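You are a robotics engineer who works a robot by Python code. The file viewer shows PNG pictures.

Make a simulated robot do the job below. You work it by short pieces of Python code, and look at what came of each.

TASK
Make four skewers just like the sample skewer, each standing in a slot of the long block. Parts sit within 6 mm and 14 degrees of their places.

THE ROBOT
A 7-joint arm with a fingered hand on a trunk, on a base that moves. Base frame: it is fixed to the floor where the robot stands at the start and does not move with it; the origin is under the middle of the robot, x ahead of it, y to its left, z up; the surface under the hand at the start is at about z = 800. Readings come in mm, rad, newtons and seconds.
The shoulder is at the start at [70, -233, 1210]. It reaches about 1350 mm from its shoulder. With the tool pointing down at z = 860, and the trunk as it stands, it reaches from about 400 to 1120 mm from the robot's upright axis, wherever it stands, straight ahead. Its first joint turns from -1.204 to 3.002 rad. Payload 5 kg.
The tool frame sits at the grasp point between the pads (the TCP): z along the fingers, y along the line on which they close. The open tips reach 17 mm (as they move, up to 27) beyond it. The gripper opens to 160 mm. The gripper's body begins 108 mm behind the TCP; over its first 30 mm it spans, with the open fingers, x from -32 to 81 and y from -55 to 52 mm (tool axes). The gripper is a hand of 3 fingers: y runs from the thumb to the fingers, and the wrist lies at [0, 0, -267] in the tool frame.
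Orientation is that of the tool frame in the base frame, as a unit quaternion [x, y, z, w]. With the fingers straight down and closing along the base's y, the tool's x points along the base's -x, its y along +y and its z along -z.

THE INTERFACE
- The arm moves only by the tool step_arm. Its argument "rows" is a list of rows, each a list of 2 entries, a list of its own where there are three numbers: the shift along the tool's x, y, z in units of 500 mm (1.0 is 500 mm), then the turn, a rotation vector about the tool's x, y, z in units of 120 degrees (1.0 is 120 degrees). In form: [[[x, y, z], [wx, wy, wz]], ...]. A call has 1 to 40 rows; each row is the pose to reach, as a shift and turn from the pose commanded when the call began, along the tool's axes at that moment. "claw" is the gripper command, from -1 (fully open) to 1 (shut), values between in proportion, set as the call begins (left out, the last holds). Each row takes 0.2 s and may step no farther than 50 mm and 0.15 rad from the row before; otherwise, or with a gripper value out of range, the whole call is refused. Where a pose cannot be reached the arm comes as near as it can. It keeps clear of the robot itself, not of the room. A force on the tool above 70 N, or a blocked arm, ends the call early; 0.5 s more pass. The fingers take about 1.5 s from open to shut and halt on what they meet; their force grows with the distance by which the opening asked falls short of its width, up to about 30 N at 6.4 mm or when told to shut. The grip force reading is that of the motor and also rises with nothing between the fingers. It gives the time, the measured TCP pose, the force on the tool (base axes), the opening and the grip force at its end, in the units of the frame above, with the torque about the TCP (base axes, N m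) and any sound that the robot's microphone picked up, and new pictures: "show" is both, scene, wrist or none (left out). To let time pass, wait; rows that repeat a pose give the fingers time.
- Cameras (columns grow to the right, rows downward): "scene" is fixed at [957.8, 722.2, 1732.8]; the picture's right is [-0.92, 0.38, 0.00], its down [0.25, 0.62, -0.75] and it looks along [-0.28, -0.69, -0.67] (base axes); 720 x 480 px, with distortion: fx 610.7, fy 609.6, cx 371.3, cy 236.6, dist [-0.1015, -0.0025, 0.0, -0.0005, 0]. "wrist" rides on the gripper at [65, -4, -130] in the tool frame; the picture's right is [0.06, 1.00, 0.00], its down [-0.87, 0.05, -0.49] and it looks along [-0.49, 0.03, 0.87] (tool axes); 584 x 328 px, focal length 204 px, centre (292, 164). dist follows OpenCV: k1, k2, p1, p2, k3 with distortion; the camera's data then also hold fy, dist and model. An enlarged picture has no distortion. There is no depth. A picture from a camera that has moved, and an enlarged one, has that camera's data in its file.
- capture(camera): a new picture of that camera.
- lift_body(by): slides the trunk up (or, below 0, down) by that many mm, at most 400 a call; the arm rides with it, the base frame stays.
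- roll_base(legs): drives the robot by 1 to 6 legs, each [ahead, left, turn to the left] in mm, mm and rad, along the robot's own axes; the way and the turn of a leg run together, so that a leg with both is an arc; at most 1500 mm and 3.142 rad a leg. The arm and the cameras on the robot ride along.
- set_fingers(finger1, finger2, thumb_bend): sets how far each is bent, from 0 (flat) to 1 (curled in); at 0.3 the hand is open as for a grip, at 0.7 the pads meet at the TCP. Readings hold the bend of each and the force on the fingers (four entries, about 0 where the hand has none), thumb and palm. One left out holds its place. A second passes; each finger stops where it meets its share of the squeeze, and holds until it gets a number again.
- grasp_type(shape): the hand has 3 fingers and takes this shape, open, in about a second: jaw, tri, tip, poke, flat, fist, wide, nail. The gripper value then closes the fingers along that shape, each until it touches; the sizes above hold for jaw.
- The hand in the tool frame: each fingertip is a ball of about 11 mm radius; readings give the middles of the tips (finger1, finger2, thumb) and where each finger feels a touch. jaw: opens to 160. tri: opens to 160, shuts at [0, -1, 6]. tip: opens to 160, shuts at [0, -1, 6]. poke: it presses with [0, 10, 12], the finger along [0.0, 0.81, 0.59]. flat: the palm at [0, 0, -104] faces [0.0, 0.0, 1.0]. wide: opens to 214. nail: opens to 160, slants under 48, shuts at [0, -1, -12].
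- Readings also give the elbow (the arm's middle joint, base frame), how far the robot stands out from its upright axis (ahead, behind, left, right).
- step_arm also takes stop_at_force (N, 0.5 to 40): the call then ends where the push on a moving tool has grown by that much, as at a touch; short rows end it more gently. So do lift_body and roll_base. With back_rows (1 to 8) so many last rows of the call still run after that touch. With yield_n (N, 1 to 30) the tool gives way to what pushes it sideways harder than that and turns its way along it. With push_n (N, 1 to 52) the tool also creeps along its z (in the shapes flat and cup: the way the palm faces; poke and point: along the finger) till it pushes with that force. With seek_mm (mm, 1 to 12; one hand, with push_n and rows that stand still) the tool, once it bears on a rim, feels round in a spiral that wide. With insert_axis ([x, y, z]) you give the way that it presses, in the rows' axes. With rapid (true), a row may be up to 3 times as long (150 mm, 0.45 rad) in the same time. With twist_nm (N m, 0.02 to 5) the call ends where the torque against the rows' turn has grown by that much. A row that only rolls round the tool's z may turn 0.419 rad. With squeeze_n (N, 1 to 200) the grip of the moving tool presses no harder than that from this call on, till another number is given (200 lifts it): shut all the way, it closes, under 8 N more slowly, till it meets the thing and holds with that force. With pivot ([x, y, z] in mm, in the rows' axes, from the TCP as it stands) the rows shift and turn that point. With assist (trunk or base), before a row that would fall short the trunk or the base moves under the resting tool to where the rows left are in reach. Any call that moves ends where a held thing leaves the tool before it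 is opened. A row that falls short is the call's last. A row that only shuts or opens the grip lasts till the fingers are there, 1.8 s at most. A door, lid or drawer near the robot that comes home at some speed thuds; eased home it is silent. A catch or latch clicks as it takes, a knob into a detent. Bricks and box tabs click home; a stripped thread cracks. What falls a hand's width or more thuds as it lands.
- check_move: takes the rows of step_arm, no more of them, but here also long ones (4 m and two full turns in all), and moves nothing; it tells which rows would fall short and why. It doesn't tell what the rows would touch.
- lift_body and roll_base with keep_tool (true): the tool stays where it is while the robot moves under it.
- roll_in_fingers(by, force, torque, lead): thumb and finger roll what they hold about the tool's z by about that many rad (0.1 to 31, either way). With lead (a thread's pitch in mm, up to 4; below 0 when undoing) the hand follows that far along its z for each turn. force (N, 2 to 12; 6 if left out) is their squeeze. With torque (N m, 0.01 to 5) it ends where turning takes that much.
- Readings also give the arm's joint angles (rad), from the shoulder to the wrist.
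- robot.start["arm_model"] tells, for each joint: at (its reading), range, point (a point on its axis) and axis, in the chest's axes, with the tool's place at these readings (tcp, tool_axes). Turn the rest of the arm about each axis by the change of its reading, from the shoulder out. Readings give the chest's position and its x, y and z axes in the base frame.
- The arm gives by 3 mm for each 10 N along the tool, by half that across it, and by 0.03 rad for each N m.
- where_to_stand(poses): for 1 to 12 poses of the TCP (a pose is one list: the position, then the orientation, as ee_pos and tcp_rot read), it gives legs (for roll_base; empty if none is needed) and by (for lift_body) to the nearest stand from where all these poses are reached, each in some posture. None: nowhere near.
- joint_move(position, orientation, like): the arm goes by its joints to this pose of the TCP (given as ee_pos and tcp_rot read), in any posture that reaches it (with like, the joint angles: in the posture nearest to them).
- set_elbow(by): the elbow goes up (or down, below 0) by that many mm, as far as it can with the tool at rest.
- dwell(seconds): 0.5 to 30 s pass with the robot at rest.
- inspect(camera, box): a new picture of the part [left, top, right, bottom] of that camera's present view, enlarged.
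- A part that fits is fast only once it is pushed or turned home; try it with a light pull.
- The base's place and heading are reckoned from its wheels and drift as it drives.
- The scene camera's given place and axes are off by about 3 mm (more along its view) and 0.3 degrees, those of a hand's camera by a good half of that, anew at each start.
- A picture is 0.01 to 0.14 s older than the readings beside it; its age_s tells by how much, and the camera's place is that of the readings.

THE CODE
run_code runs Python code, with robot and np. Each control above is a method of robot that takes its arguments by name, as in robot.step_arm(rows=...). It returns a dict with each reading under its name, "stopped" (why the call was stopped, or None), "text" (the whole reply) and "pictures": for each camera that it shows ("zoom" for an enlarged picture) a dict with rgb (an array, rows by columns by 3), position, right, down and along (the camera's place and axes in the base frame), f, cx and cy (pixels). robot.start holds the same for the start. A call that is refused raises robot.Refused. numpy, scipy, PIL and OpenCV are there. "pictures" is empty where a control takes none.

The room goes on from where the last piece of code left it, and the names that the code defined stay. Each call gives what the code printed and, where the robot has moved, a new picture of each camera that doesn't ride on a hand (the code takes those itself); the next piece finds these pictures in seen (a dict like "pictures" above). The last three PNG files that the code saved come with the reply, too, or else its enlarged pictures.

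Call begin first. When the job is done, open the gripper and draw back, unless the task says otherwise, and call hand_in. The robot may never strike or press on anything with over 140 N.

Request:
begin()

```text
The code runs in /workdir/runs/start0.
time_s: 0.0
ee_pos: [558.4, -781.8, 1044.2]
tcp_rot: [0.0, 1.0, 0.0, 0.0]
ft_force: [0.1, -0.2, -0.8]
wrist_torque: [0.0, 0.0, 0.04]
width: 159.8
finger_force: 0.1
shape: jaw
bend: [0.3, 0.3, 0.3]
finger forces: [0.1, 0.0, 0.1, 0.0, 0.0, 0.0]
fingertips: [[14.9, 90.1, 7.4], [-14.7, 89.9, 7.5], [-0.5, -91.5, 5.0]]
joint angles: [-0.08, 1.983, 0.023, 1.676, -1.459, 0.396, 0.148]
elbow: [125.9, -746.3, 1430.6]
trunk travel left (down, up): [-600.0, 340.0]
robot x, y, heading: [-1.6, -2.7, 0.003]
stands out: [608.0, 280.0, 280.0, 888.0]
chest position: [2.1, -6.9, 1208.8]
chest axes: [[1.0, 0.0, -0.0024], [0.0, 1.0, 0.0065], [0.0024, -0.0065, 1.0]]
at 0 s; pictures: scene
```

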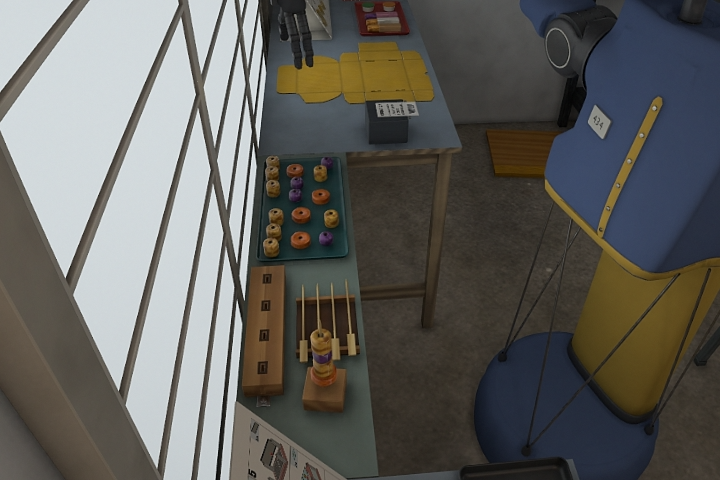

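```python
from PIL import Image
import json
print({k:(v if k not in('pictures',) else None) for k,v in robot.start.items()})
def save(p,name):
    Image.fromarray(p['rgb'].astype(np.uint8)).save(name)
r=robot.inspect(camera='scene',box=[230,140,380,280]); save(r['pictures']['zoom'],'a.png'); print(r['text'])
print({k:v for k,v in r['pictures']['zoom'].items() if k!='rgb'}, r['pictures']['zoom']['rgb'].shape)
r=robot.inspect(camera='scene',box=[225,255,385,425]); save(r['pictures']['zoom'],'b.png')
r=robot.inspect(camera='scene',box=[280,315,370,415]); save(r['pictures']['zoom'],'c.png')
```

```text
{'stopped': None, 'text': 'time_s: 0.0\nee_pos: [558.4, -781.8, 1044.2]\ntcp_rot: [0.0, 1.0, 0.0, 0.0]\nft_force: [0.1, -0.2, -0.8]\nwrist_torque: [0.0, 0.0, 0.04]\nwidth: 159.8\nfinger_force: 0.1\nshape: jaw\nbend: [0.3, 0.3, 0.3]\nfinger forces: [0.1, 0.0, 0.1, 0.0, 0.0, 0.0]\nfingertips: [[14.9, 90.1, 7.4], [-14.7, 89.9, 7.5], [-0.5, -91.5, 5.0]]\njoint angles: [-0.08, 1.983, 0.023, 1.676, -1.459, 0.396, 0.148]\nelbow: [125.9, -746.3, 1430.6]\ntrunk travel left (down, up): [-600.0, 340.0]\nrobot x, y, heading: [-1.6, -2.7, 0.003]\nstands out: [608.0, 280.0, 280.0, 888.0]\nchest position: [2.1, -6.9, 1208.8]\nchest axes: [[1.0, 0.0, -0.0024], [0.0, 1.0, 0.0065], [0.0024, -0.0065, 1.0]]', 'time_s': 0.0, 'ee_pos': [558.4, -781.8, 1044.2], 'tcp_rot': [0.0, 1.0, 0.0, 0.0], 'ft_force': [0.1, -0.2, -0.8], 'wrist_torque': [0.0, 0.0, 0.04], 'width': 159.8, 'finger_force': 0.1, 'shape': 'jaw', 'bend': [0.3, 0.3, 0.3], 'finger forces': [0.1, 0.0, 0.1, 0.0, 0.0, 0.0], 'fingertips': [[14.9, 90.1, 7.4], [-14.7, 89.9, 7.5], [-0.5, -91.5, 5.0]], 'joint angles': [-0.08, 1.983, 0.023, 1.676, -1.459, 0.396, 0.148], 'elbow': [125.9, -746.3, 1430.6], 'trunk travel left (down, up)': [-600.0, 340.0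], 'robot x, y, heading': [-1.6, -2.7, 0.003], 'stands out': [608.0, 280.0, 280.0, 888.0], 'chest position': [2.1, -6.9, 1208.8], 'chest axes': [[1.0, 0.0, -0.0024], [0.0, 1.0, 0.0065], [0.0024, -0.0065, 1.0]], 'pictures': None, 'arm_model': {'at': [-0.08081, 1.98322, 0.02217, 1.67499, -1.45944, 0.39567, 0.14888], 'range': [[-1.15192, 2.96706], [-0.40143, 2.56563], [-2.56563, 2.56563], [0.03491, 2.51327], [-1.46608, 1.46608], [-2.00713, 2.00713], [-3.00197, 3.00197]], 'point': [[67.1, -137.4, 1.6], [67.1, -225.4, 2.2], [72.4, -379.3, 70.5], [122.4, -738.1, 227.7], [547.2, -728.4, 200.2], [552.9, -765.4, 113.8], [553.1, -766.1, 58.8]], 'axis': [[0.0, -1.0, 0.0065], [-0.9969, 0.0005, 0.0784], [0.0314, -0.9136, 0.4054], [0.0497, 0.4066, 0.9123], [0.135, -0.9077, 0.3972], [0.989, 0.148, 0.002], [0.0039, -0.0123, -0.9999]], 'slides': [False, False, False, False, False, False, False], 'tcp': [554.0, -768.7, -152.9], 'tool_axes': [[-1.0, 0.0004, -0.0039], [0.0004, 0.9999, -0.0123], [0.0039, -0.0123, -0.9999]]}}
3.41 times; it has an f, cx and cy of its own
{'position': array([ 957.8,  722.2, 1732.8]), 'right': array([-0.9249,  0.3802,  0.    ]), 'down': array([ 0.2531,  0.6157, -0.7462]), 'along': array([-0.2837, -0.6902, -0.6657]), 'f': 2084.1, 'cx': 588.1, 'cy': 332.7, 'age_s': 0.033} (482, 720, 3)
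at 0 s; pictures: a.png, b.png, c.png
```

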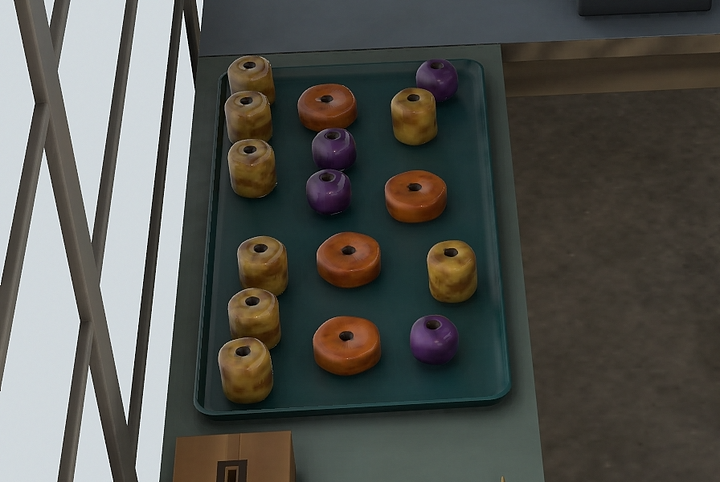

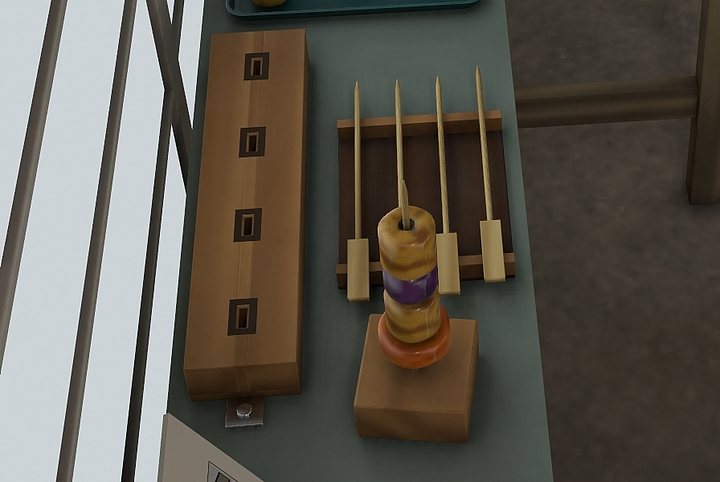

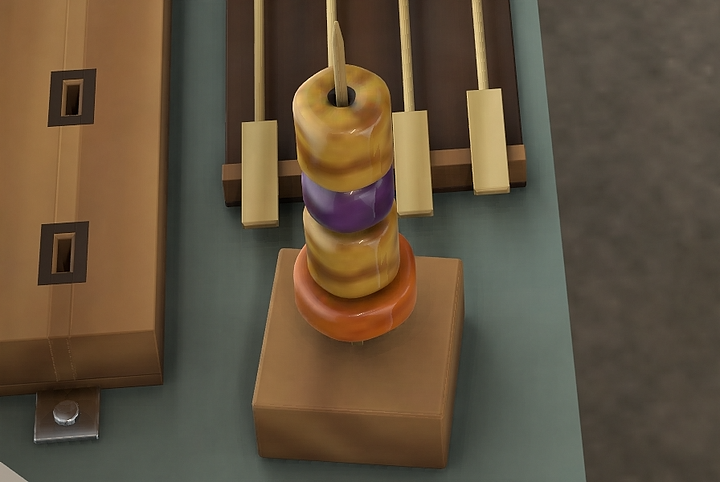

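```python
import cv2
from scipy.spatial.transform import Rotation as Rot
sc=robot.start['pictures']['scene']
print({k:v for k,v in sc.items() if k!='rgb'})
def ray(p,u,v):
    if 'dist' in p and p['dist'] is not None:
        K=np.array([[p['f'],0,p['cx']],[0,p.get('fy',p['f']),p['cy']],[0,0,1]],float)
        x,y=cv2.undistortPoints(np.array([[[u,v]]],float),K,np.array(p['dist'],float))[0,0]
    else:
        x=(u-p['cx'])/p['f']; y=(v-p['cy'])/p.get('fy',p['f'])
    d=np.array(p['along'])+x*np.array(p['right'])+y*np.array(p['down'])
    return np.array(p['position'],float),d/np.linalg.norm(d)
def onz(p,u,v,z):
    o,d=ray(p,u,v); return o+d*(z-o[2])/d[2]
for n,(u,v) in dict(trayFL=(266,157),trayFR=(341,157),trayNL=(257,261),trayNR=(348,257),slot1=(267,278),slot4=(262,367),samp=(325,390),tabNR=(378,478),tabFR=(346,153),tabFL=(257,153),box=(388,120),tab2=(460,150)).items():
    print(n,onz(sc,u,v,800).round())
r=robot.capture(camera='wrist'); p=r['pictures']['wrist']; save(p,'a.png'); print({k:v for k,v in p.items() if k!='rgb'})
r=robot.inspect(camera='scene',box=[0,0,720,480]); save(r['pictures']['zoom'],'b.png')
r=robot.inspect(camera='scene',box=[200,330,600,480]); save(r['pictures']['zoom'],'c.png')
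```

```text
{'position': array([ 957.8,  722.2, 1732.8]), 'right': array([-0.9249,  0.3802,  0.    ]), 'down': array([ 0.2531,  0.6157, -0.7462]), 'along': array([-0.2837, -0.6902, -0.6657]), 'f': 610.7, 'cx': 371.3, 'cy': 236.6, 'fy': 609.6, 'dist': array([-0.1015, -0.0025,  0.    , -0.0005,  0.    ]), 'model': 'radial', 'age_s': 0.033}
trayFL [ 700. -653.  800.]
trayFR [ 513. -574.  800.]
trayNL [ 824. -266.  800.]
trayNR [ 634. -202.  800.]
slot1 [ 817. -206.  800.]
slot4 [887.  16. 800.]
samp [795. 108. 800.]
tabNR [772. 299. 800.]
tabFR [ 494. -587.  800.]
tabFL [ 718. -681.  800.]
box [ 319. -703.  800.]
tab2 [ 199. -483.  800.]
{'position': array([ 494. , -785.5, 1173.2]), 'right': array([-6.220e-02,  9.981e-01, -7.000e-04]), 'down': array([0.8699, 0.0545, 0.4902]), 'along': array([ 0.4893,  0.0298, -0.8716]), 'f': 203.7, 'cx': 292.0, 'cy': 164.0, 'age_s': 0.018}
at 0 s; pictures: a.png, b.png, c.png
```

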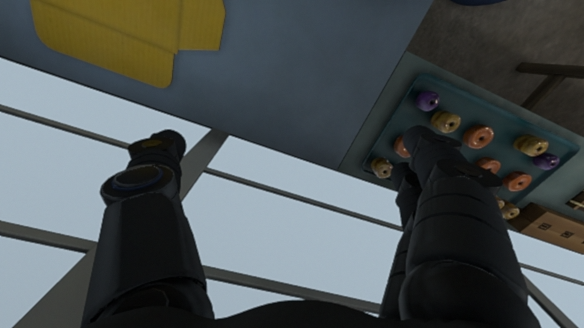

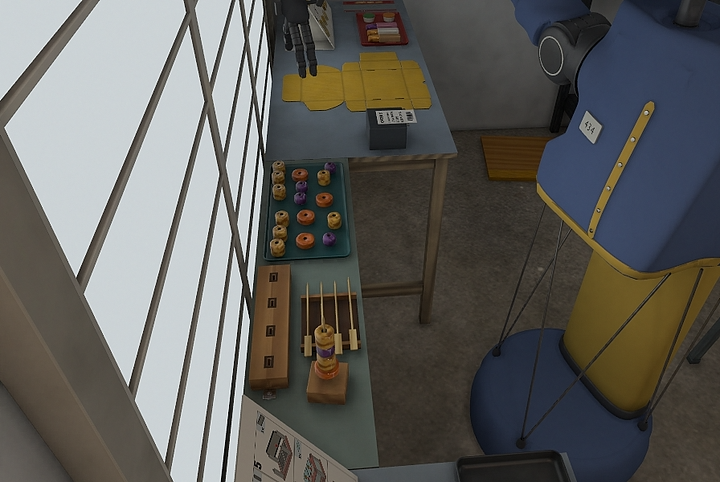

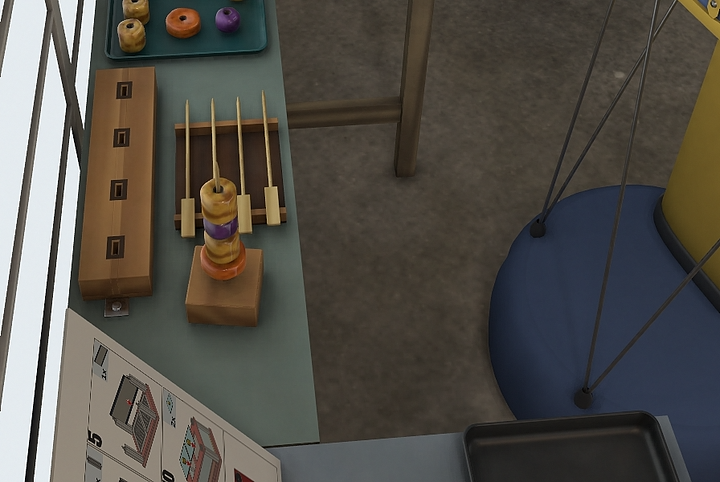

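```python
r=robot.inspect(camera='wrist',box=[340,40,584,260]); pw=r['pictures']['zoom']; save(pw,'a.png')
r=robot.inspect(camera='scene',box=[230,140,380,280]); ps=r['pictures']['zoom']; save(ps,'b.png')
print(pw['rgb'].shape)
def tri(*obs):
    A=np.zeros((3,3));b=np.zeros(3);R=[]
    for p,u,v in obs:
        o,d=ray(p,u,v);M=np.eye(3)-np.outer(d,d);A+=M;b+=M@o;R.append((o,M))
    X=np.linalg.solve(A,b)
    return X,[round(float(np.linalg.norm(M@(X-o))),1) for o,M in R]
def proj(p,X):
    d=np.array(X,float)-p['position']
    z=d@p['along']; x=d@p['right']/z; y=d@p['down']/z
    if 'dist' in p:
        k=p['dist'];r2=x*x+y*y;s=1+k[0]*r2+k[1]*r2*r2
        x,y=x*s+2*k[2]*x*y+k[3]*(r2+2*x*x),y*s+k[2]*(r2+2*y*y)+2*k[3]*x*y
    return np.array([p['cx']+p['f']*x,p['cy']+p.get('fy',p['f'])*y])
```

```text
(328, 584, 3)
at 0 s; pictures: a.png, b.png
```

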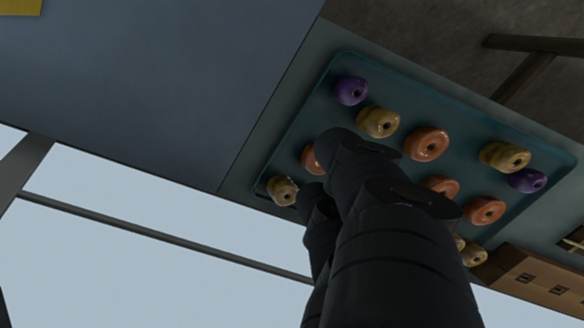

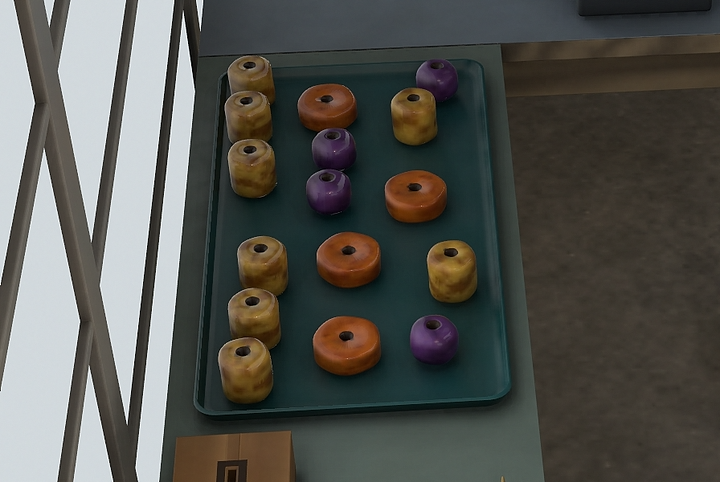

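```python
for n,a,b in [('purpleFR',(355,93),(436,65)),('yelR',(382,126),(414,98)),('orange',(431,147),(414,187)),('yelR2',(519,162),(451,252)),('purNR',(538,184),(433,323)),('yelFL',(286,197),(249,65)),('sillFL',(218,193),(198,57)),('sillFR',(320,16),(500,44))]:
    print(n,tri((pw,*a),(ps,*b)))
```

```text
purpleFR (array([ 558.93134571, -549.11914149,  823.47248968]), [2.1, 2.1])
yelR (array([ 591.93823696, -506.37439313,  829.44222172]), [1.0, 1.0])
orange (array([ 620.22988626, -421.28546383,  815.07643617]), [2.5, 2.5])
yelR2 (array([ 626.56464961, -321.35521883,  833.03871292]), [2.6, 2.6])
purNR (array([ 658.86830387, -265.27957521,  825.42897206]), [3.0, 3.0])
yelFL (array([ 694.4671011 , -591.80860924,  831.1116769 ]), [1.4, 1.4])
sillFL (array([ 717.16109341, -671.65856056,  793.44073866]), [2.6, 2.6])
sillFR (array([ 487.28717669, -599.87785211,  793.49502187]), [3.3, 3.3])
at 0 s; pictures: none, as the robot has not moved
```

```python
import pickle
th=np.arctan2(0.2994,0.954)
N=np.array([np.cos(th),-np.sin(th),0]); S=np.array([np.sin(th),np.cos(th),0]); Z=np.array([0,0,1.])
W=np.stack([N,S,Z],1)   # sill frame -> base
def B(n,s,z): return W@np.array([n,s,z],float)
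def L(X): return W.T@np.array(X,float)
last=dict(robot.start)
def upd(r):
    global last
    last=r; return r
def pose(): return np.array(last['ee_pos'],float),Rot.from_quat(last['tcp_rot']).as_matrix()
def RT(x,z):
    z=np.array(z,float);z/=np.linalg.norm(z);x=np.array(x,float);x-=z*(x@z);x/=np.linalg.norm(x)
    return np.stack([x,np.cross(z,x),z],1)
def mkrows(way,step=35,astep=0.11,p0=None,R0=None):
    if p0 is None: p0,R0=pose()
    rows=[];pc,Rc=p0,R0
    for p,R in way:
        p=np.array(p,float)
        if R is None: R=Rc
        rv=Rot.from_matrix(Rc.T@R).as_rotvec()
        k=max(1,int(np.ceil(max(np.linalg.norm(p-pc)/step,np.linalg.norm(rv)/astep))))
        for i in range(1,k+1):
            pi=pc+(p-pc)*i/k;Ri=Rc@Rot.from_rotvec(rv*i/k).as_matrix()
            rows.append([list(map(float,R0.T@(pi-p0)/500)),list(map(float,Rot.from_matrix(R0.T@Ri).as_rotvec()/np.radians(120)))])
        pc,Rc=p,R
    return rows
def status(r=None):
    r=r or last
    print('t',r['time_s'],'L',L(r['ee_pos']).round(1),'F',L(r['ft_force']).round(1),'w',r['width'],'ff',r['finger_force'],'J',r['joint angles'],'stop',r['stopped'])
def go(p,R=None,step=35,astep=0.11,**kw):
    rows=mkrows([(p,R)],step,astep)
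    assert len(rows)<=40,len(rows)
    r=upd(robot.step_arm(rows=rows,**kw)); status(); return r
def chk(way,**kw):
    rows=mkrows(way,step=100,astep=0.3,**kw)
    r=robot.check_move(rows=rows); print(r['text']); return r
R_down=RT(-N,-Z)
print(L(last['ee_pos']))
chk([(B(720,-230,1044),R_down),(B(720,150,1060),R_down)])
```

```text
[ 766.87794676 -578.7227443  1044.2       ]
would fall short: row 8 (row 8: joint 2, 5 at its end (1 is at the shoulder); short by 62.0 mm and 0.017 rad; another posture of the arm reaches the last pose; with assist the robot looks for a place from which the rows are in reach)
fingertips at the last pose, as now bent (base frame): [[744.0, 18.0, 1054.0], [773.0, 9.0, 1054.0], [704.0, -160.0, 1056.0]]
at 0 s; pictures: scene
```

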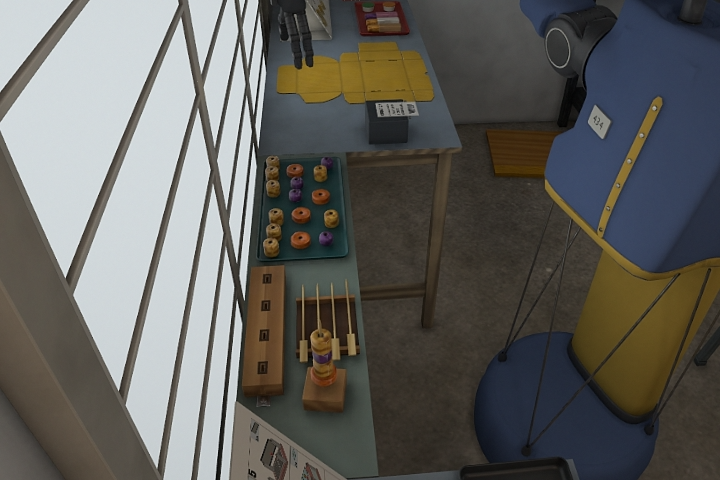

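```python
from scipy.optimize import least_squares
am=robot.start['arm_model']
AT=np.array(am['at']);RG=np.array(am['range']);PT=np.array(am['point']);AX=np.array(am['axis']);AX=AX/np.linalg.norm(AX,axis=1)[:,None]
TCP0=np.array(am['tcp']);TR0=np.array(am['tool_axes']).T
def fk(q,full=False):
    R=np.eye(3);t=np.zeros(3);pts=[]
    for i in range(7):
        pts.append(R@PT[i]+t)
        Ri=Rot.from_rotvec(AX[i]*(q[i]-AT[i])).as_matrix()
        t=t+R@(PT[i]-Ri@PT[i]);R=R@Ri
    return (R@TCP0+t,R@TR0,np.array(pts)) if full else (R@TCP0+t,R@TR0)
MID=RG.mean(1);HALF=(RG[:,1]-RG[:,0])/2
def ik(p,R,chest,q0=None,Rc=np.eye(3)):
    pl=Rc.T@(np.array(p)-chest);Rl=Rc.T@R
    def f(q):
        a,b=fk(q)
        return np.r_[(a-pl)/5,Rot.from_matrix(Rl.T@b).as_rotvec()*60,0.3*((q-MID)/HALF)**3]
    s=least_squares(f,np.clip(q0 if q0 is not None else AT,RG[:,0]+.01,RG[:,1]-.01),bounds=(RG[:,0],RG[:,1]))
    return s.x,np.linalg.norm(s.fun[:6]),float(np.min(np.minimum(s.x-RG[:,0],RG[:,1]-s.x)))
def Rpick(a): a=np.radians(a); return RT(-S*np.cos(a)-Z*np.sin(a), -Z*np.cos(a)+S*np.sin(a))
def Rins(a): a=np.radians(a); return RT(Z*np.cos(a)+N*np.sin(a), N*np.cos(a)-Z*np.sin(a))
poses={'trayfar':(B(700,-380,815),R_down),'traynear':(B(850,-50,815),R_down),'slot1top':(B(850,50,1000),R_down),'slot4top':(B(850,280,1000),R_down),
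'pick':(B(700,230,820),Rpick(30)),'pick0':(B(700,230,820),Rpick(0)),'ins1':(B(850,50,860),Rins(30)),'ins4':(B(850,280,860),Rins(30)),'th4':(B(850,280,1000),Rins(50)),'tr50':(B(700,-380,815),Rins(50))}
for dz in (0,150,300):
    print('dz',dz)
    for k,(p,R) in poses.items():
        q,e,m=ik(p,R,np.array([2,-7,1209+dz]))
        print('  ',k,q.round(2),round(e,2),round(m,2),L(fk(q,True)[2][3]+[2,-7,1209+dz]).round())
```

```text
dz 0
   trayfar [-0.55  2.07  0.07  2.07 -0.91  0.14  1.01] 0.0 0.44 [ 448. -616. 1428.]
   traynear [-1.11  2.54  0.7   1.72 -0.93  0.3   1.35] 0.0 0.03 [ 643. -353. 1402.]
   slot1top [-1.14  2.57  1.19  1.61 -1.41  0.35  1.3 ] 0.02 0.0 [ 649. -329. 1404.]
   slot4top [-1.15  2.57  1.23  1.73 -1.06  0.28  1.54] 27.61 0.0 [ 650. -328. 1402.]
   pick [-1.15  2.57  0.79  2.02 -0.37  0.04  0.11] 6.61 0.0 [ 653. -334. 1387.]
   pick0 [-1.15  2.57  0.97  2.02 -0.83  0.13  0.15] 24.35 0.0 [ 652. -331. 1393.]
   ins1 [-1.15  2.57  0.74  2.16 -0.9  -1.   -1.47] 10.32 0.0 [ 653. -336. 1386.]
   ins4 [-1.15  2.57  0.86  2.08 -0.59 -0.8  -1.81] 36.03 0.0 [ 653. -333. 1390.]
   th4 [-1.15  2.57  1.21  1.97 -1.05 -0.4  -1.6 ] 25.55 0.0 [ 650. -328. 1401.]
   tr50 [ 0.18  1.81 -0.72  2.38 -0.49 -0.72 -2.44] 0.0 0.13 [ 309. -724. 1326.]
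dz 150
   trayfar [ 1.34  1.37 -1.74  1.93 -1.22 -0.17  0.83] 0.0 0.25 [ 435. -676. 1326.]
   traynear [-1.15  2.57  0.46  1.77 -0.56  0.17  1.41] 11.14 0.0 [ 654. -343. 1529.]
   slot1top [-1.15  2.57  0.9   1.71 -1.03  0.28  1.41] 4.82 0.0 [ 653. -332. 1541.]
   slot4top [-1.15  2.57  0.98  1.81 -0.78  0.19  1.57] 33.18 0.0 [ 652. -331. 1543.]
   pick [-1.15  2.57  0.56  2.05 -0.14 -0.02  0.02] 26.03 0.0 [ 654. -340. 1531.]
   pick0 [-1.15  2.57  0.72  2.05 -0.54  0.02  0.08] 37.62 0.0 [ 653. -336. 1535.]
   ins1 [-1.15  2.57  0.45  2.12 -0.31 -0.95 -1.84] 24.0 0.0 [ 654. -344. 1528.]
   ins4 [-1.15  2.57  0.66  2.08 -0.33 -0.74 -1.91] 49.58 0.0 [ 654. -337. 1534.]
   th4 [-1.15  2.57  0.94  2.   -0.73 -0.46 -1.66] 32.88 0.0 [ 652. -331. 1542.]
   tr50 [ 0.11  1.59 -0.91  2.22 -0.15 -0.82 -2.8 ] 0.0 0.2 [ 328. -730. 1346.]
dz 300
   trayfar [ 0.94  1.26 -1.54  1.74 -1.03 -0.26  0.71] 0.0 0.44 [ 454. -650. 1394.]
   traynear [ 1.3   0.66 -1.86  1.38 -1.08 -0.12  1.03] 0.0 0.39 [ 656. -370. 1378.]
   slot1top [-1.15  2.57  0.61  1.8  -0.63  0.16  1.46] 17.13 0.0 [ 654. -339. 1682.]
   slot4top [-1.15  2.57  0.76  1.86 -0.53  0.1   1.56] 44.97 0.0 [ 653. -335. 1686.]
   pick [-1.15  2.57  0.42  2.06 -0.04 -0.04 -0.04] 49.5 0.0 [ 654. -344. 1678.]
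   pick0 [-1.15  2.57  0.53  2.06 -0.35 -0.04  0.01] 56.54 0.0 [ 654. -341. 1680.]
   ins1 [-1.15  2.57  0.31  2.07 -0.12 -0.77 -1.93] 44.41 0.0 [ 653. -348. 1675.]
   ins4 [-1.15  2.57  0.52  2.06 -0.19 -0.64 -1.95] 67.7 0.0 [ 654. -341. 1680.]
   th4 [-1.15  2.57  0.71  2.01 -0.46 -0.46 -1.75] 45.9 0.0 [ 653. -336. 1685.]
   tr50 [ 0.62  1.39 -1.65  1.98  0.18 -0.78 -2.99] 0.0 0.01 [ 374. -698. 1399.]
at 0 s; pictures: none, as the robot has not moved
```

```python
q_alt=np.array([1.3,0.66,-1.86,1.38,-1.08,-0.12,1.03])
for dz in (0,150,300):
    print('dz',dz)
    for k,(p,R) in poses.items():
        best=None
        for q0 in (q_alt,np.array([0.5,0.5,-0.8,1.4,0,-1,0]),np.array([0.8,0.3,-1.2,1.4,-0.5,-1,-1.5])):
            q,e,m=ik(p,R,np.array([2,-7,1209+dz]),q0)
            if best is None or (e-m)<(best[1]-best[2]): best=(q,e,m)
        q,e,m=best
        print('  ',k,q.round(2),round(e,2),round(m,2),L(fk(q,True)[2][3]+[2,-7,1209+dz]).round())
```

```text
dz 0
   trayfar [-0.55  2.07  0.07  2.07 -0.91  0.14  1.01] 0.0 0.44 [ 448. -616. 1428.]
   traynear [ 1.87  0.71 -2.14  1.7  -1.18  0.19  1.26] 0.0 0.29 [ 650. -397. 1327.]
   slot1top [ 2.16  0.51 -2.23  1.64 -1.19  0.48  1.37] 0.0 0.28 [ 622. -304. 1474.]
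   slot4top [ 2.07  0.12 -2.2   1.32 -1.15  0.62  1.47] 0.0 0.32 [ 626.  -86. 1463.]
   pick [ 1.52  0.68 -1.67  1.94 -0.93 -0.07 -0.05] 0.0 0.54 [ 671. -372. 1185.]
   pick0 [ 1.88  0.28 -2.09  1.76 -1.09  0.21  0.19] 0.0 0.38 [ 676. -158. 1362.]
   ins1 [ 1.04  0.78 -1.54  2.12  0.83 -1.61  2.44] 0.0 0.39 [ 597. -443. 1000.]
   ins4 [ 1.16  0.37 -1.62  1.8   0.83 -1.75  2.5 ] 0.0 0.26 [ 656. -213.  998.]
   th4 [ 2.12  0.13 -2.16  1.74 -1.18 -0.21 -1.27] 0.0 0.29 [ 614.  -90. 1486.]
   tr50 [ 0.04  0.1   0.53  2.38  0.81 -1.86  0.65] 0.0 0.14 [ 212. -262.  657.]
dz 150
   trayfar [ 1.34  1.37 -1.74  1.93 -1.22 -0.17  0.83] 0.0 0.25 [ 435. -676. 1326.]
   traynear [ 1.59  0.71 -2.02  1.58 -1.13  0.01  1.18] 0.0 0.33 [ 666. -389. 1355.]
   slot1top [ 1.91  0.54 -2.15  1.64 -1.16  0.27  1.37] 0.0 0.31 [ 667. -309. 1512.]
   slot4top [ 1.86  0.15 -2.13  1.31 -1.14  0.41  1.47] 0.0 0.33 [ 668.  -88. 1502.]
   pick [ 1.22  0.65 -1.57  1.81 -0.88 -0.21 -0.27] 0.0 0.58 [ 649. -368. 1202.]
   pick0 [ 1.62  0.27 -2.05  1.65 -1.09  0.02  0.1 ] 0.0 0.37 [ 696. -149. 1375.]
   ins1 [ 1.2   0.71 -1.72  1.95 -0.87 -1.44 -2.02] 0.0 0.57 [ 636. -398. 1195.]
   ins4 [ 1.02  0.33 -1.42  1.63 -0.92 -1.56 -2.21] 0.0 0.44 [ 624. -200. 1082.]
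   th4 [ 1.87  0.12 -2.15  1.69 -1.19 -0.43 -1.27] 0.0 0.28 [ 663.  -75. 1510.]
   tr50 [ 0.11  1.59 -0.91  2.22 -0.15 -0.82 -2.8 ] 0.0 0.2 [ 328. -730. 1346.]
dz 300
   trayfar [ 0.94  1.26 -1.54  1.74 -1.03 -0.26  0.71] 0.0 0.44 [ 454. -650. 1394.]
   traynear [ 1.3   0.66 -1.86  1.38 -1.08 -0.12  1.03] 0.0 0.39 [ 656. -370. 1378.]
   slot1top [ 1.65  0.55 -2.06  1.54 -1.13  0.09  1.3 ] 0.0 0.34 [ 688. -303. 1538.]
   slot4top [ 1.63  0.15 -2.06  1.2  -1.13  0.22  1.39] 0.0 0.33 [ 685.  -80. 1526.]
   pick [ 0.93  0.59 -1.43  1.61 -0.82 -0.29 -0.56] 0.0 0.64 [ 597. -354. 1227.]
   pick0 [ 1.35  0.26 -1.97  1.45 -1.09 -0.15 -0.07] 0.0 0.37 [ 680. -146. 1378.]
   ins1 [ 0.1   0.23 -0.57  1.71  0.8  -0.78  1.7 ] 0.0 0.64 [ 253. -284.  967.]
   ins4 [ 1.16  0.21 -1.91  1.41 -0.74 -1.36 -1.94] 0.0 0.61 [ 643. -128. 1279.]
   th4 [ 0.69  0.21 -1.07  1.61  0.81 -1.61  2.07] 0.0 0.4 [ 515. -175. 1096.]
   tr50 [-0.32  0.13  0.58  1.97 -0.64 -0.94  2.13] 0.0 0.53 [  28. -337.  976.]
at 0 s; pictures: none, as the robot has not moved
```

```python
r=upd(robot.lift_body(by=150)); status(); print(r['chest position'])
ch=np.array(r['chest position'])
q0=np.array(r['joint angles'])
pt=B(680,-300,1150)
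q1,e,m=ik(pt,R_down,ch,np.array([1.6,1.0,-2,1.9,-1.1,0,1]))
print(q1.round(2),e,m)
for t in np.linspace(0,1,9):
    a,b,pts=fk(q0+(q1-q0)*t,True)
    print(L(a+ch).round(),L(pts[3]+ch).round(),L(pts[4]+ch).round(),L(b[:,2]).round(2))
```

```text
t 2.4 L [ 766.7 -579.9 1191.6] F [-0.1  0.5  0.8] w 159.8 ff 0.1 J [-0.08, 1.983, 0.021, 1.677, -1.459, 0.396, 0.15] stop None
[4.2, -9.0, 1359.7]
[ 2.56  1.2  -2.44  2.17 -1.47  0.31  1.14] 0.0033392690967741895 2.220446049250313e-16
[ 765. -574. 1206.] [ 344. -675. 1587.] [ 747. -538. 1559.] [ 0.01 -0.01 -1.  ]
[ 715. -594. 1159.] [ 293. -716. 1533.] [ 701. -593. 1514.] [-0.    0.09 -1.  ]
[ 687. -564. 1102.] [ 276. -738. 1467.] [ 680. -604. 1456.] [-0.02  0.2  -0.98]
[ 680. -497. 1059.] [ 291. -742. 1407.] [ 682. -572. 1407.] [-0.05  0.29 -0.96]
[ 683. -416. 1040.] [ 331. -731. 1371.] [ 695. -510. 1384.] [-0.09  0.33 -0.94]
[ 687. -342. 1046.] [ 381. -710. 1368.] [ 705. -436. 1390.] [-0.11  0.32 -0.94]
[ 688. -292. 1070.] [ 424. -686. 1400.] [ 703. -365. 1419.] [-0.11  0.25 -0.96]
[ 686. -278. 1105.] [ 444. -664. 1461.] [ 685. -313. 1461.] [-0.07  0.14 -0.99]
[ 680. -300. 1150.] [ 431. -650. 1537.] [ 654. -288. 1506.] [-0.  0. -1.]
at 2 s; pictures: scene
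```

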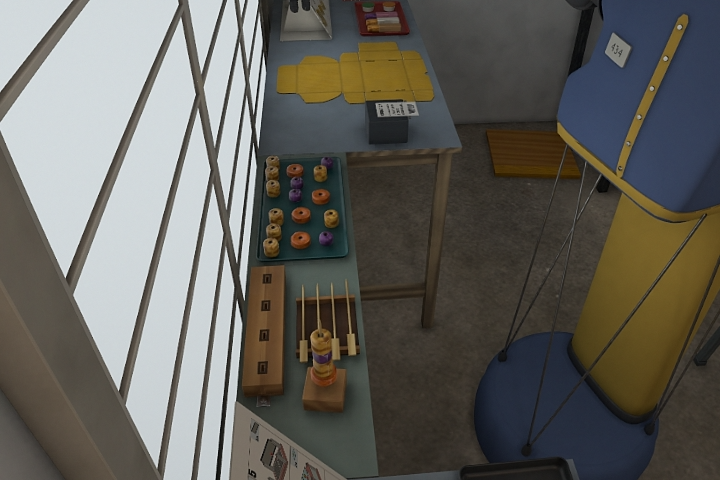

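```python
pt=B(720,-200,1030)
q1,e,m=ik(pt,R_down,ch,np.array([1.6,1.0,-2,1.9,-1.1,0,1]))
print(q1.round(2),e,m)
P=[]
for t in np.linspace(0,1,9):
    a,b,pts=fk(q0+(q1-q0)*t,True); P.append(L(a+ch))
    print(L(a+ch).round(),L(pts[3]+ch).round(),L(pts[4]+ch).round(),L(b[:,2]).round(2))
P=np.array(P)
if P[:,2].min()>960 and P[:,0].max()<790:
    try:
        r=upd(robot.joint_move(position=list(pt),orientation=list(Rot.from_matrix(R_down).as_quat()),like=list(q1))); status(); print(r['text'])
        r=robot.capture(camera='wrist'); save(r['pictures']['wrist'],'a.png')
    except robot.Refused as e: print(e)
```

```text
[ 2.09  1.06 -2.2   2.1  -1.3   0.14  1.28] 0.00136582129728089 0.1664323921790063
[ 765. -574. 1206.] [ 344. -675. 1587.] [ 747. -538. 1559.] [ 0.01 -0.01 -1.  ]
[ 723. -591. 1138.] [ 305. -715. 1524.] [ 711. -591. 1494.] [-0.01  0.08 -1.  ]
[ 701. -557. 1064.] [ 297. -734. 1453.] [ 698. -596. 1419.] [-0.03  0.19 -0.98]
[ 697. -484. 1005.] [ 319. -735. 1390.] [ 704. -557. 1355.] [-0.06  0.27 -0.96]
[ 701. -393.  970.] [ 364. -718. 1347.] [ 720. -486. 1316.] [-0.1   0.31 -0.94]
[ 706. -303.  961.] [ 422. -687. 1336.] [ 734. -399. 1306.] [-0.12  0.31 -0.94]
[ 708. -234.  971.] [ 480. -650. 1359.] [ 737. -313. 1321.] [-0.12  0.25 -0.96]
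[ 712. -197.  994.] [ 523. -610. 1415.] [ 727. -242. 1351.] [-0.08  0.14 -0.99]
[ 720. -200. 1030.] [ 540. -573. 1497.] [ 707. -196. 1390.] [ 0.  0. -1.]
t 13.2 L [ 720.2 -199.8 1029.6] F [0.4 0.2 0.3] w 159.9 ff 0.1 J [2.108, 1.052, -2.204, 2.107, -1.309, 0.14, 1.295] stop None
time_s: 13.2
ee_pos: [627.3, -406.3, 1029.6]
tcp_rot: [0.152, 0.988, 0.0, -0.003]
ft_force: [0.4, 0.1, 0.3]
wrist_torque: [0.01, 0.02, 0.02]
width: 159.9
finger_force: 0.1
shape: jaw
bend: [0.3, 0.3, 0.3]
finger forces: [0.0, 0.0, 0.0, 0.1, 0.0, 0.0]
fingertips: [[15.1, 90.1, 5.7], [-15.3, 89.8, 6.3], [-0.5, -91.5, 5.0]]
joint angles: [2.108, 1.052, -2.204, 2.107, -1.309, 0.14, 1.295]
elbow: [341.9, -707.8, 1500.5]
trunk travel left (down, up): [-750.0, 190.0]
robot x, y, heading: [-1.6, -2.7, 0.003]
stands out: [688.0, 280.0, 280.0, 810.0]
chest position: [3.9, -7.4, 1362.0]
chest axes: [[1.0, 0.0, -0.0036], [0.0, 1.0, 0.0052], [0.0036, -0.0052, 1.0]]
at 13 s; pictures: scene, a.png
```

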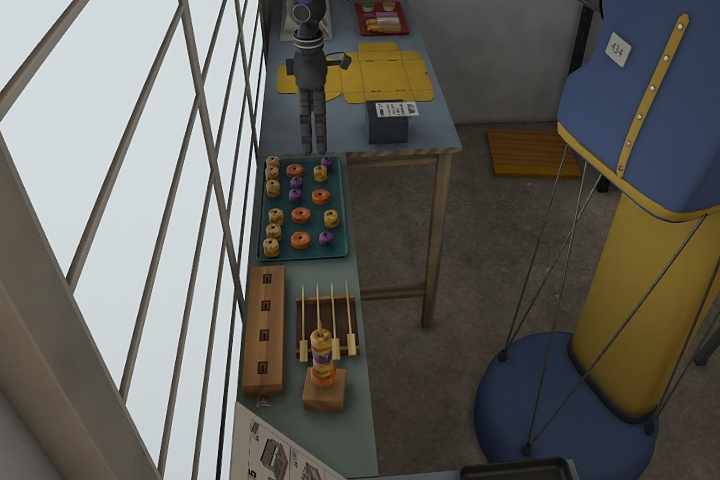

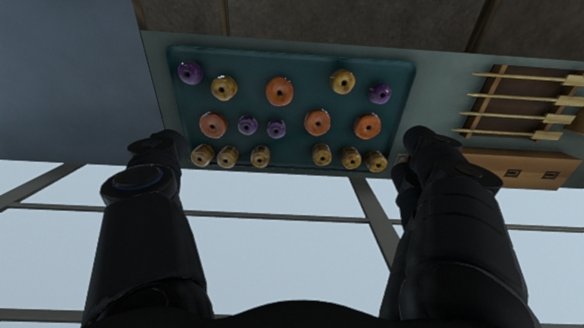

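```python
PICS={}
def zoom(box,name=None,cam='wrist',key=None):
    r=robot.inspect(camera=cam,box=[int(round(b)) for b in box]); p=r['pictures']['zoom']; p['tcp']=pose()
    if name: save(p,name)
    if key: PICS[key]=p
    return p
def cap(name=None,cam='wrist'):
    p=robot.capture(camera=cam)['pictures'][cam]; p['tcp']=pose()
    if name: save(p,name)
    return p
zoom([160,35,420,185],None,key='tray0')
go(B(750,170,1030),R_down)
p=cap('a.png')
zoom([170,40,430,200],'b.png',key='blk0')
zoom([340,40,560,200],'c.png',key='smp0')
```

```text
t 15.9 L [ 747.4  168.7 1030.3] F [0.5 0.6 1. ] w 159.9 ff 0.1 J [1.934, 0.401, -2.033, 1.778, -1.199, 0.257, 1.653] stop None
at 16 s; pictures: scene, a.png, b.png, c.png
```

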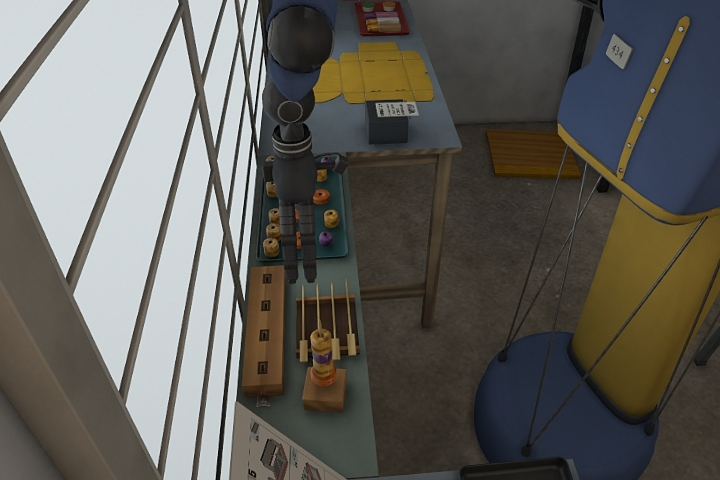

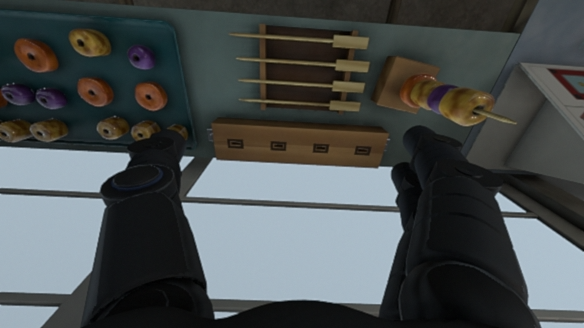

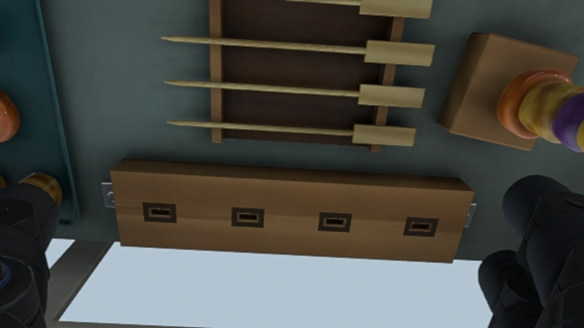

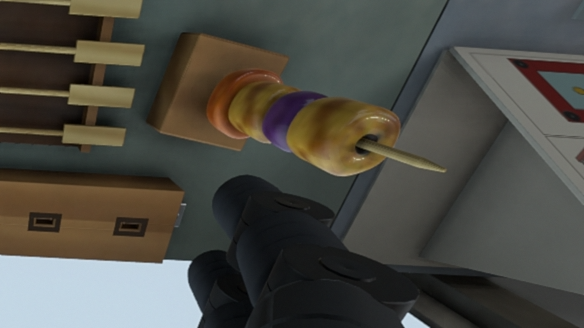

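```python
s1=zoom([280,315,370,415],'a.png',cam='scene',key='s_smp')
s2=zoom([235,260,375,400],'b.png',cam='scene',key='s_blk')
w2=zoom([215,15,385,120],'c.png',key='rack0')
print(tri((s1,337,21),(PICS['smp0'],446,171)))
X,e=tri((s1,337,21),(PICS['smp0'],446,171)); print(L(X))
```

```text
(array([ 794.84815697,  115.17195556, 1003.11840944]), [0.3, 0.3])
[ 723.89084801  347.89396682 1003.11840944]
at 16 s; pictures: a.png, b.png, c.png
```

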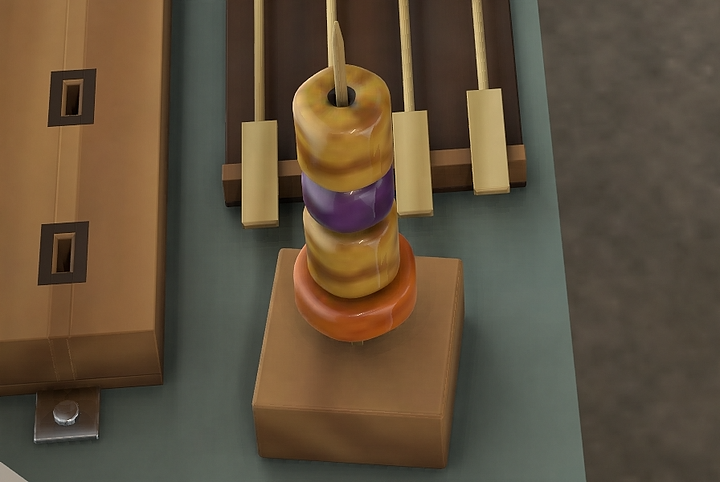

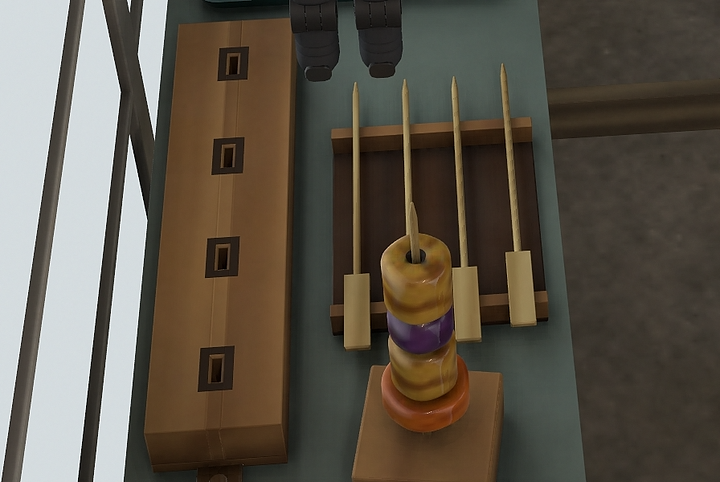

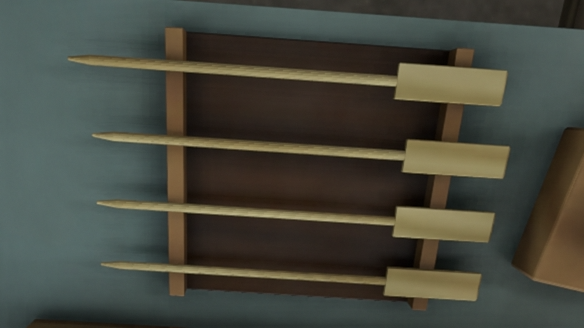

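```python
def T(n,*o):
    X,e=tri(*o); print(n,L(X).round(1),e); return L(X)
b0=PICS['blk0']
for i,(a,b) in enumerate([((233,64),(159,212.5)),((228,156),(248,217)),((222.5,257),(335,222)),((216,368.5),(421,227))]):
    T('slot%d'%i,(s2,*a),(b0,*b))
for i,(a,b) in enumerate([((356,81),(101,264)),((405,78),(96,202)),((453,75),(92,135)),((502,63),(67,58))]):
    T('tip%d'%i,(s2,*a),(w2,*b))
T('pad0 a',(s2,344,274),(w2,383,295));T('pad0 b',(s2,370,274),(w2,387,267));T('pad0 c',(s2,344,346),(w2,476,301));T('pad0 d',(s2,370,346),(w2,481,273))
T('pad3 a',(s2,505,252),(w2,395,99));T('pad3 b',(s2,531,251),(w2,399,63));T('pad3 c',(s2,510,323),(w2,502,106));T('pad3 d',(s2,537,321),(w2,507,70))
T('blk far L',(s2,178,24),(b0,120,246));T('blk near L',(s2,145,432),(b0,452,263));T('blk near R',(s2,283,425),(b0,474,191))
T('rail',(s2,331,128),(w2,169,295));T('rail2',(s2,548,304),(w2,474,49))
sm=PICS['smp0']
T('sample top hole',(s1,341,96),(sm,367,144))
T('sample blk',(s1,464,259),(sm,202,33));T('sample blk2',(s1,279,249),(sm,160,130))
```

```text
slot0 [837.9  72.3 822.4] [0.0, 0.0]
slot1 [836.7 150.6 825.2] [0.5, 0.5]
slot2 [836.2 227.3 826.9] [0.6, 0.6]
slot3 [835.9 303.4 828.2] [0.7, 0.7]
tip0 [763.   80.9 809.4] [0.7, 0.7]
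tip1 [732.5  80.3 808.7] [1.2, 1.2]
tip2 [702.3  80.8 809.4] [1.7, 1.7]
tip3 [671.2  71.4 808. ] [2.0, 2.0]
pad0 a [769.6 234.1 813.4] [1.0, 1.0]
pad0 b [755.1 234.3 812.1] [1.1, 1.1]
pad0 c [769.3 284.8 815.2] [1.0, 1.0]
pad0 d [755.1 284.7 813.4] [1.3, 1.3]
pad3 a [678.1 226.  813.6] [1.7, 1.7]
pad3 b [663.6 225.7 812.7] [1.5, 1.5]
pad3 c [678.1 276.7 814.9] [1.8, 1.8]
pad3 d [663.4 275.8 814. ] [1.6, 1.6]
blk far L [873.8  33.9 822.2] [0.1, 0.1]
blk near L [870.4 340.4 828.7] [0.6, 0.6]
blk near R [800.2 340.9 827. ] [0.5, 0.5]
rail [778.2 116.9 807.1] [0.8, 0.8]
rail2 [656.1 260.3 808.3] [1.9, 1.9]
sample top hole [724.2 347.9 964.3] [0.9, 0.9]
sample blk [684.1 318.6 827.7] [1.3, 1.3]
sample blk2 [753.2 307.5 826.4] [2.1, 2.1]
at 16 s; pictures: none, as the robot has not moved
```

```python
def ortho(p,n0,n1,s0,s1,z,res=0.1):
    # image: columns = s, rows = n (downwards = toward the window)
    ss=np.arange(s0,s1,res);nn=np.arange(n0,n1,res)
    SS,NN=np.meshgrid(ss,nn)
    X=np.stack([NN,SS,np.full_like(SS,z)],-1)@W.T-p['position']
    zz=X@p['along']
    u=p['cx']+p['f']*(X@p['right'])/zz; v=p['cy']+p['f']*(X@p['down'])/zz
    return cv2.remap(p['rgb'].astype(np.uint8),u.astype(np.float32),v.astype(np.float32),cv2.INTER_CUBIC)
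def zat(X,mag=6,cam='wrist',name=None,full=None):
    f=full or cap(cam=cam)
    h,w=f['rgb'].shape[:2]
    u,v=proj(f,X); bw,bh=w/mag/2,h/mag/2
    if not(0<u<w and 0<v<h): return None
    u=np.clip(u,bw,w-bw);v=np.clip(v,bh,h-bh)
    return zoom([u-bw,v-bh,u+bw,v+bh],name,cam=cam)
SL=[np.array([837.,72.3,825]),np.array([836.7,150.6,825]),np.array([836.2,227.3,825]),np.array([836,303.4,825])]
VIEWS=[]
def slotview(cam='wrist'):
    f=cap(cam=cam); d={'full':f,'cam':cam}
    for i,x in enumerate(SL):
        d[i]=zat(W@x,6,cam,full=f)
    VIEWS.append(d); return d
def strip(d):
    return np.hstack([ortho(d[i],SL[i][0]-16,SL[i][0]+16,SL[i][1]-20,SL[i][1]+20,825,0.2) if d[i] is not None else np.zeros((160,200,3),np.uint8) for i in range(4)])
slotview()
go(B(800,160,930),R_down); slotview(); cap('b.png')
go(B(740,150,930),R_down); slotview()
Image.fromarray(np.vstack([strip(d) for d in VIEWS])).save('a.png')
zat(B(720,200,810),2.2,name='c.png');
```

```text
t 17.1 L [800.3 161.9 930.3] F [-0.7 -0.   0.1] w 159.9 ff 0.0 J [1.805, 0.382, -2.096, 1.625, -1.124, 0.188, 1.534] stop None
t 17.9 L [742.2 148.4 929.9] F [0.  0.  0.1] w 159.9 ff 0.0 J [1.813, 0.421, -2.079, 1.787, -1.126, 0.119, 1.644] stop None
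at 18 s; pictures: scene, b.png, a.png, c.png
```

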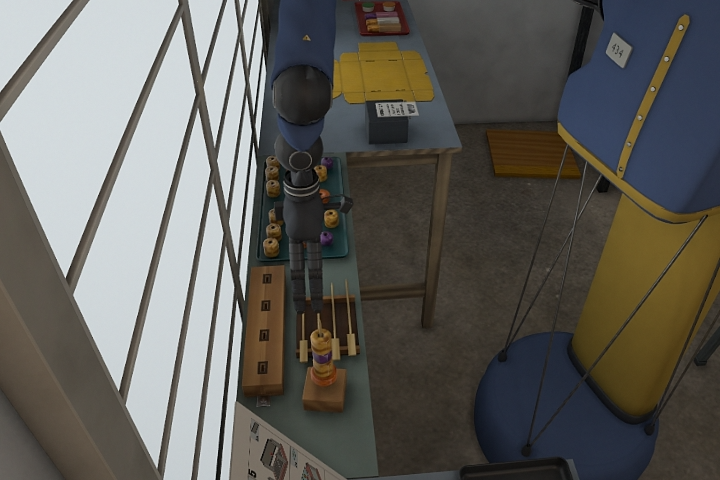

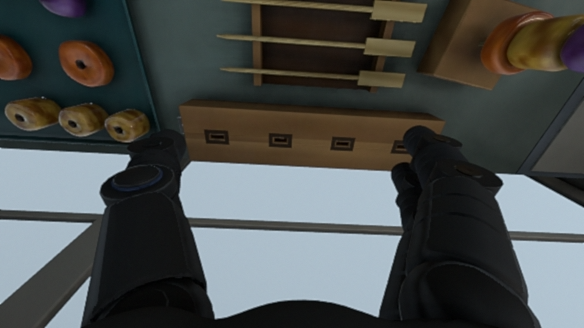

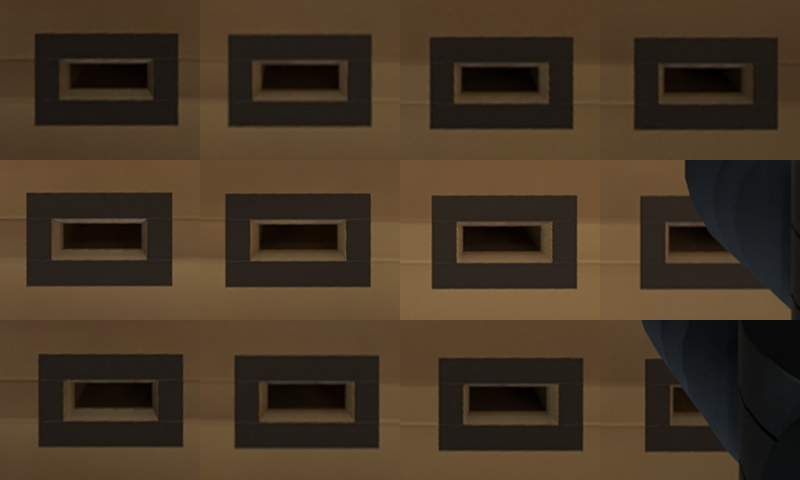

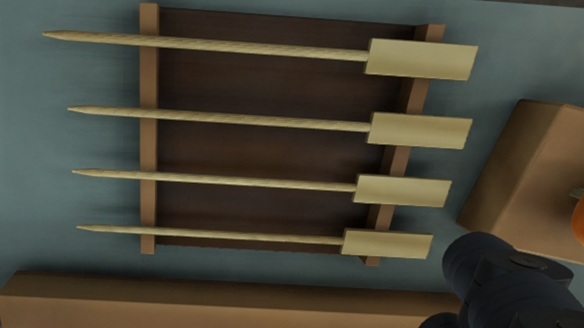

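```python
for k in range(3):
    r=upd(robot.dwell(seconds=0.5)); print(L(r['ee_pos']).round(1),r['tcp_rot'],r['chest position'])
    d=slotview(); print(L(d['full']['position']).round(2),d['full']['along'],d['full']['age_s'],[d[i]['age_s'] for i in range(4)])
Image.fromarray(np.vstack([strip(d) for d in VIEWS[2:]])).save('a.png')
print([ (L(d['full']['position']).round(2),L(d[0]['position']).round(2),L(d[2]['position']).round(2)) for d in VIEWS])
```

```text
[742.4 148.  929.7] [0.153, 0.988, 0.002, 0.001] [5.6, -4.4, 1360.0]
[ 676.65  145.59 1059.4 ] [ 0.4806 -0.1169 -0.8691] 0.041 [0.041, 0.041, 0.041, 0.041]
[742.6 148.3 929.5] [0.153, 0.988, 0.002, 0.001] [5.7, -4.3, 1360.0]
[ 676.88  145.88 1059.3 ] [ 0.4803 -0.1169 -0.8693] 0.02 [0.02, 0.02, 0.02, 0.02]
[742.6 148.3 929.5] [0.153, 0.988, 0.002, 0.001] [5.7, -4.3, 1360.0]
[ 676.88  145.88 1059.3 ] [ 0.4803 -0.1169 -0.8693] 0.031 [0.031, 0.031, 0.031, 0.031]
[(array([ 682.57,  165.79, 1160.5 ]), array([ 682.57,  165.79, 1160.5 ]), array([ 682.57,  165.79, 1160.5 ])), (array([ 737.13,  158.29, 1059.3 ]), array([ 737.13,  158.29, 1059.3 ]), array([ 737.13,  158.29, 1059.3 ])), (array([ 674.82,  145.75, 1059.4 ]), array([ 674.82,  145.75, 1059.4 ]), array([ 674.82,  145.75, 1059.4 ])), (array([ 676.65,  145.59, 1059.4 ]), array([ 676.65,  145.59, 1059.4 ]), array([ 676.65,  145.59, 1059.4 ])), (array([ 676.88,  145.88, 1059.3 ]), array([ 676.88,  145.88, 1059.3 ]), array([ 676.88,  145.88, 1059.3 ])), (array([ 676.88,  145.88, 1059.3 ]), array([ 676.88,  145.88, 1059.3 ]), array([ 676.88,  145.88, 1059.3 ]))]
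at 19 s; pictures: scene, a.png
```

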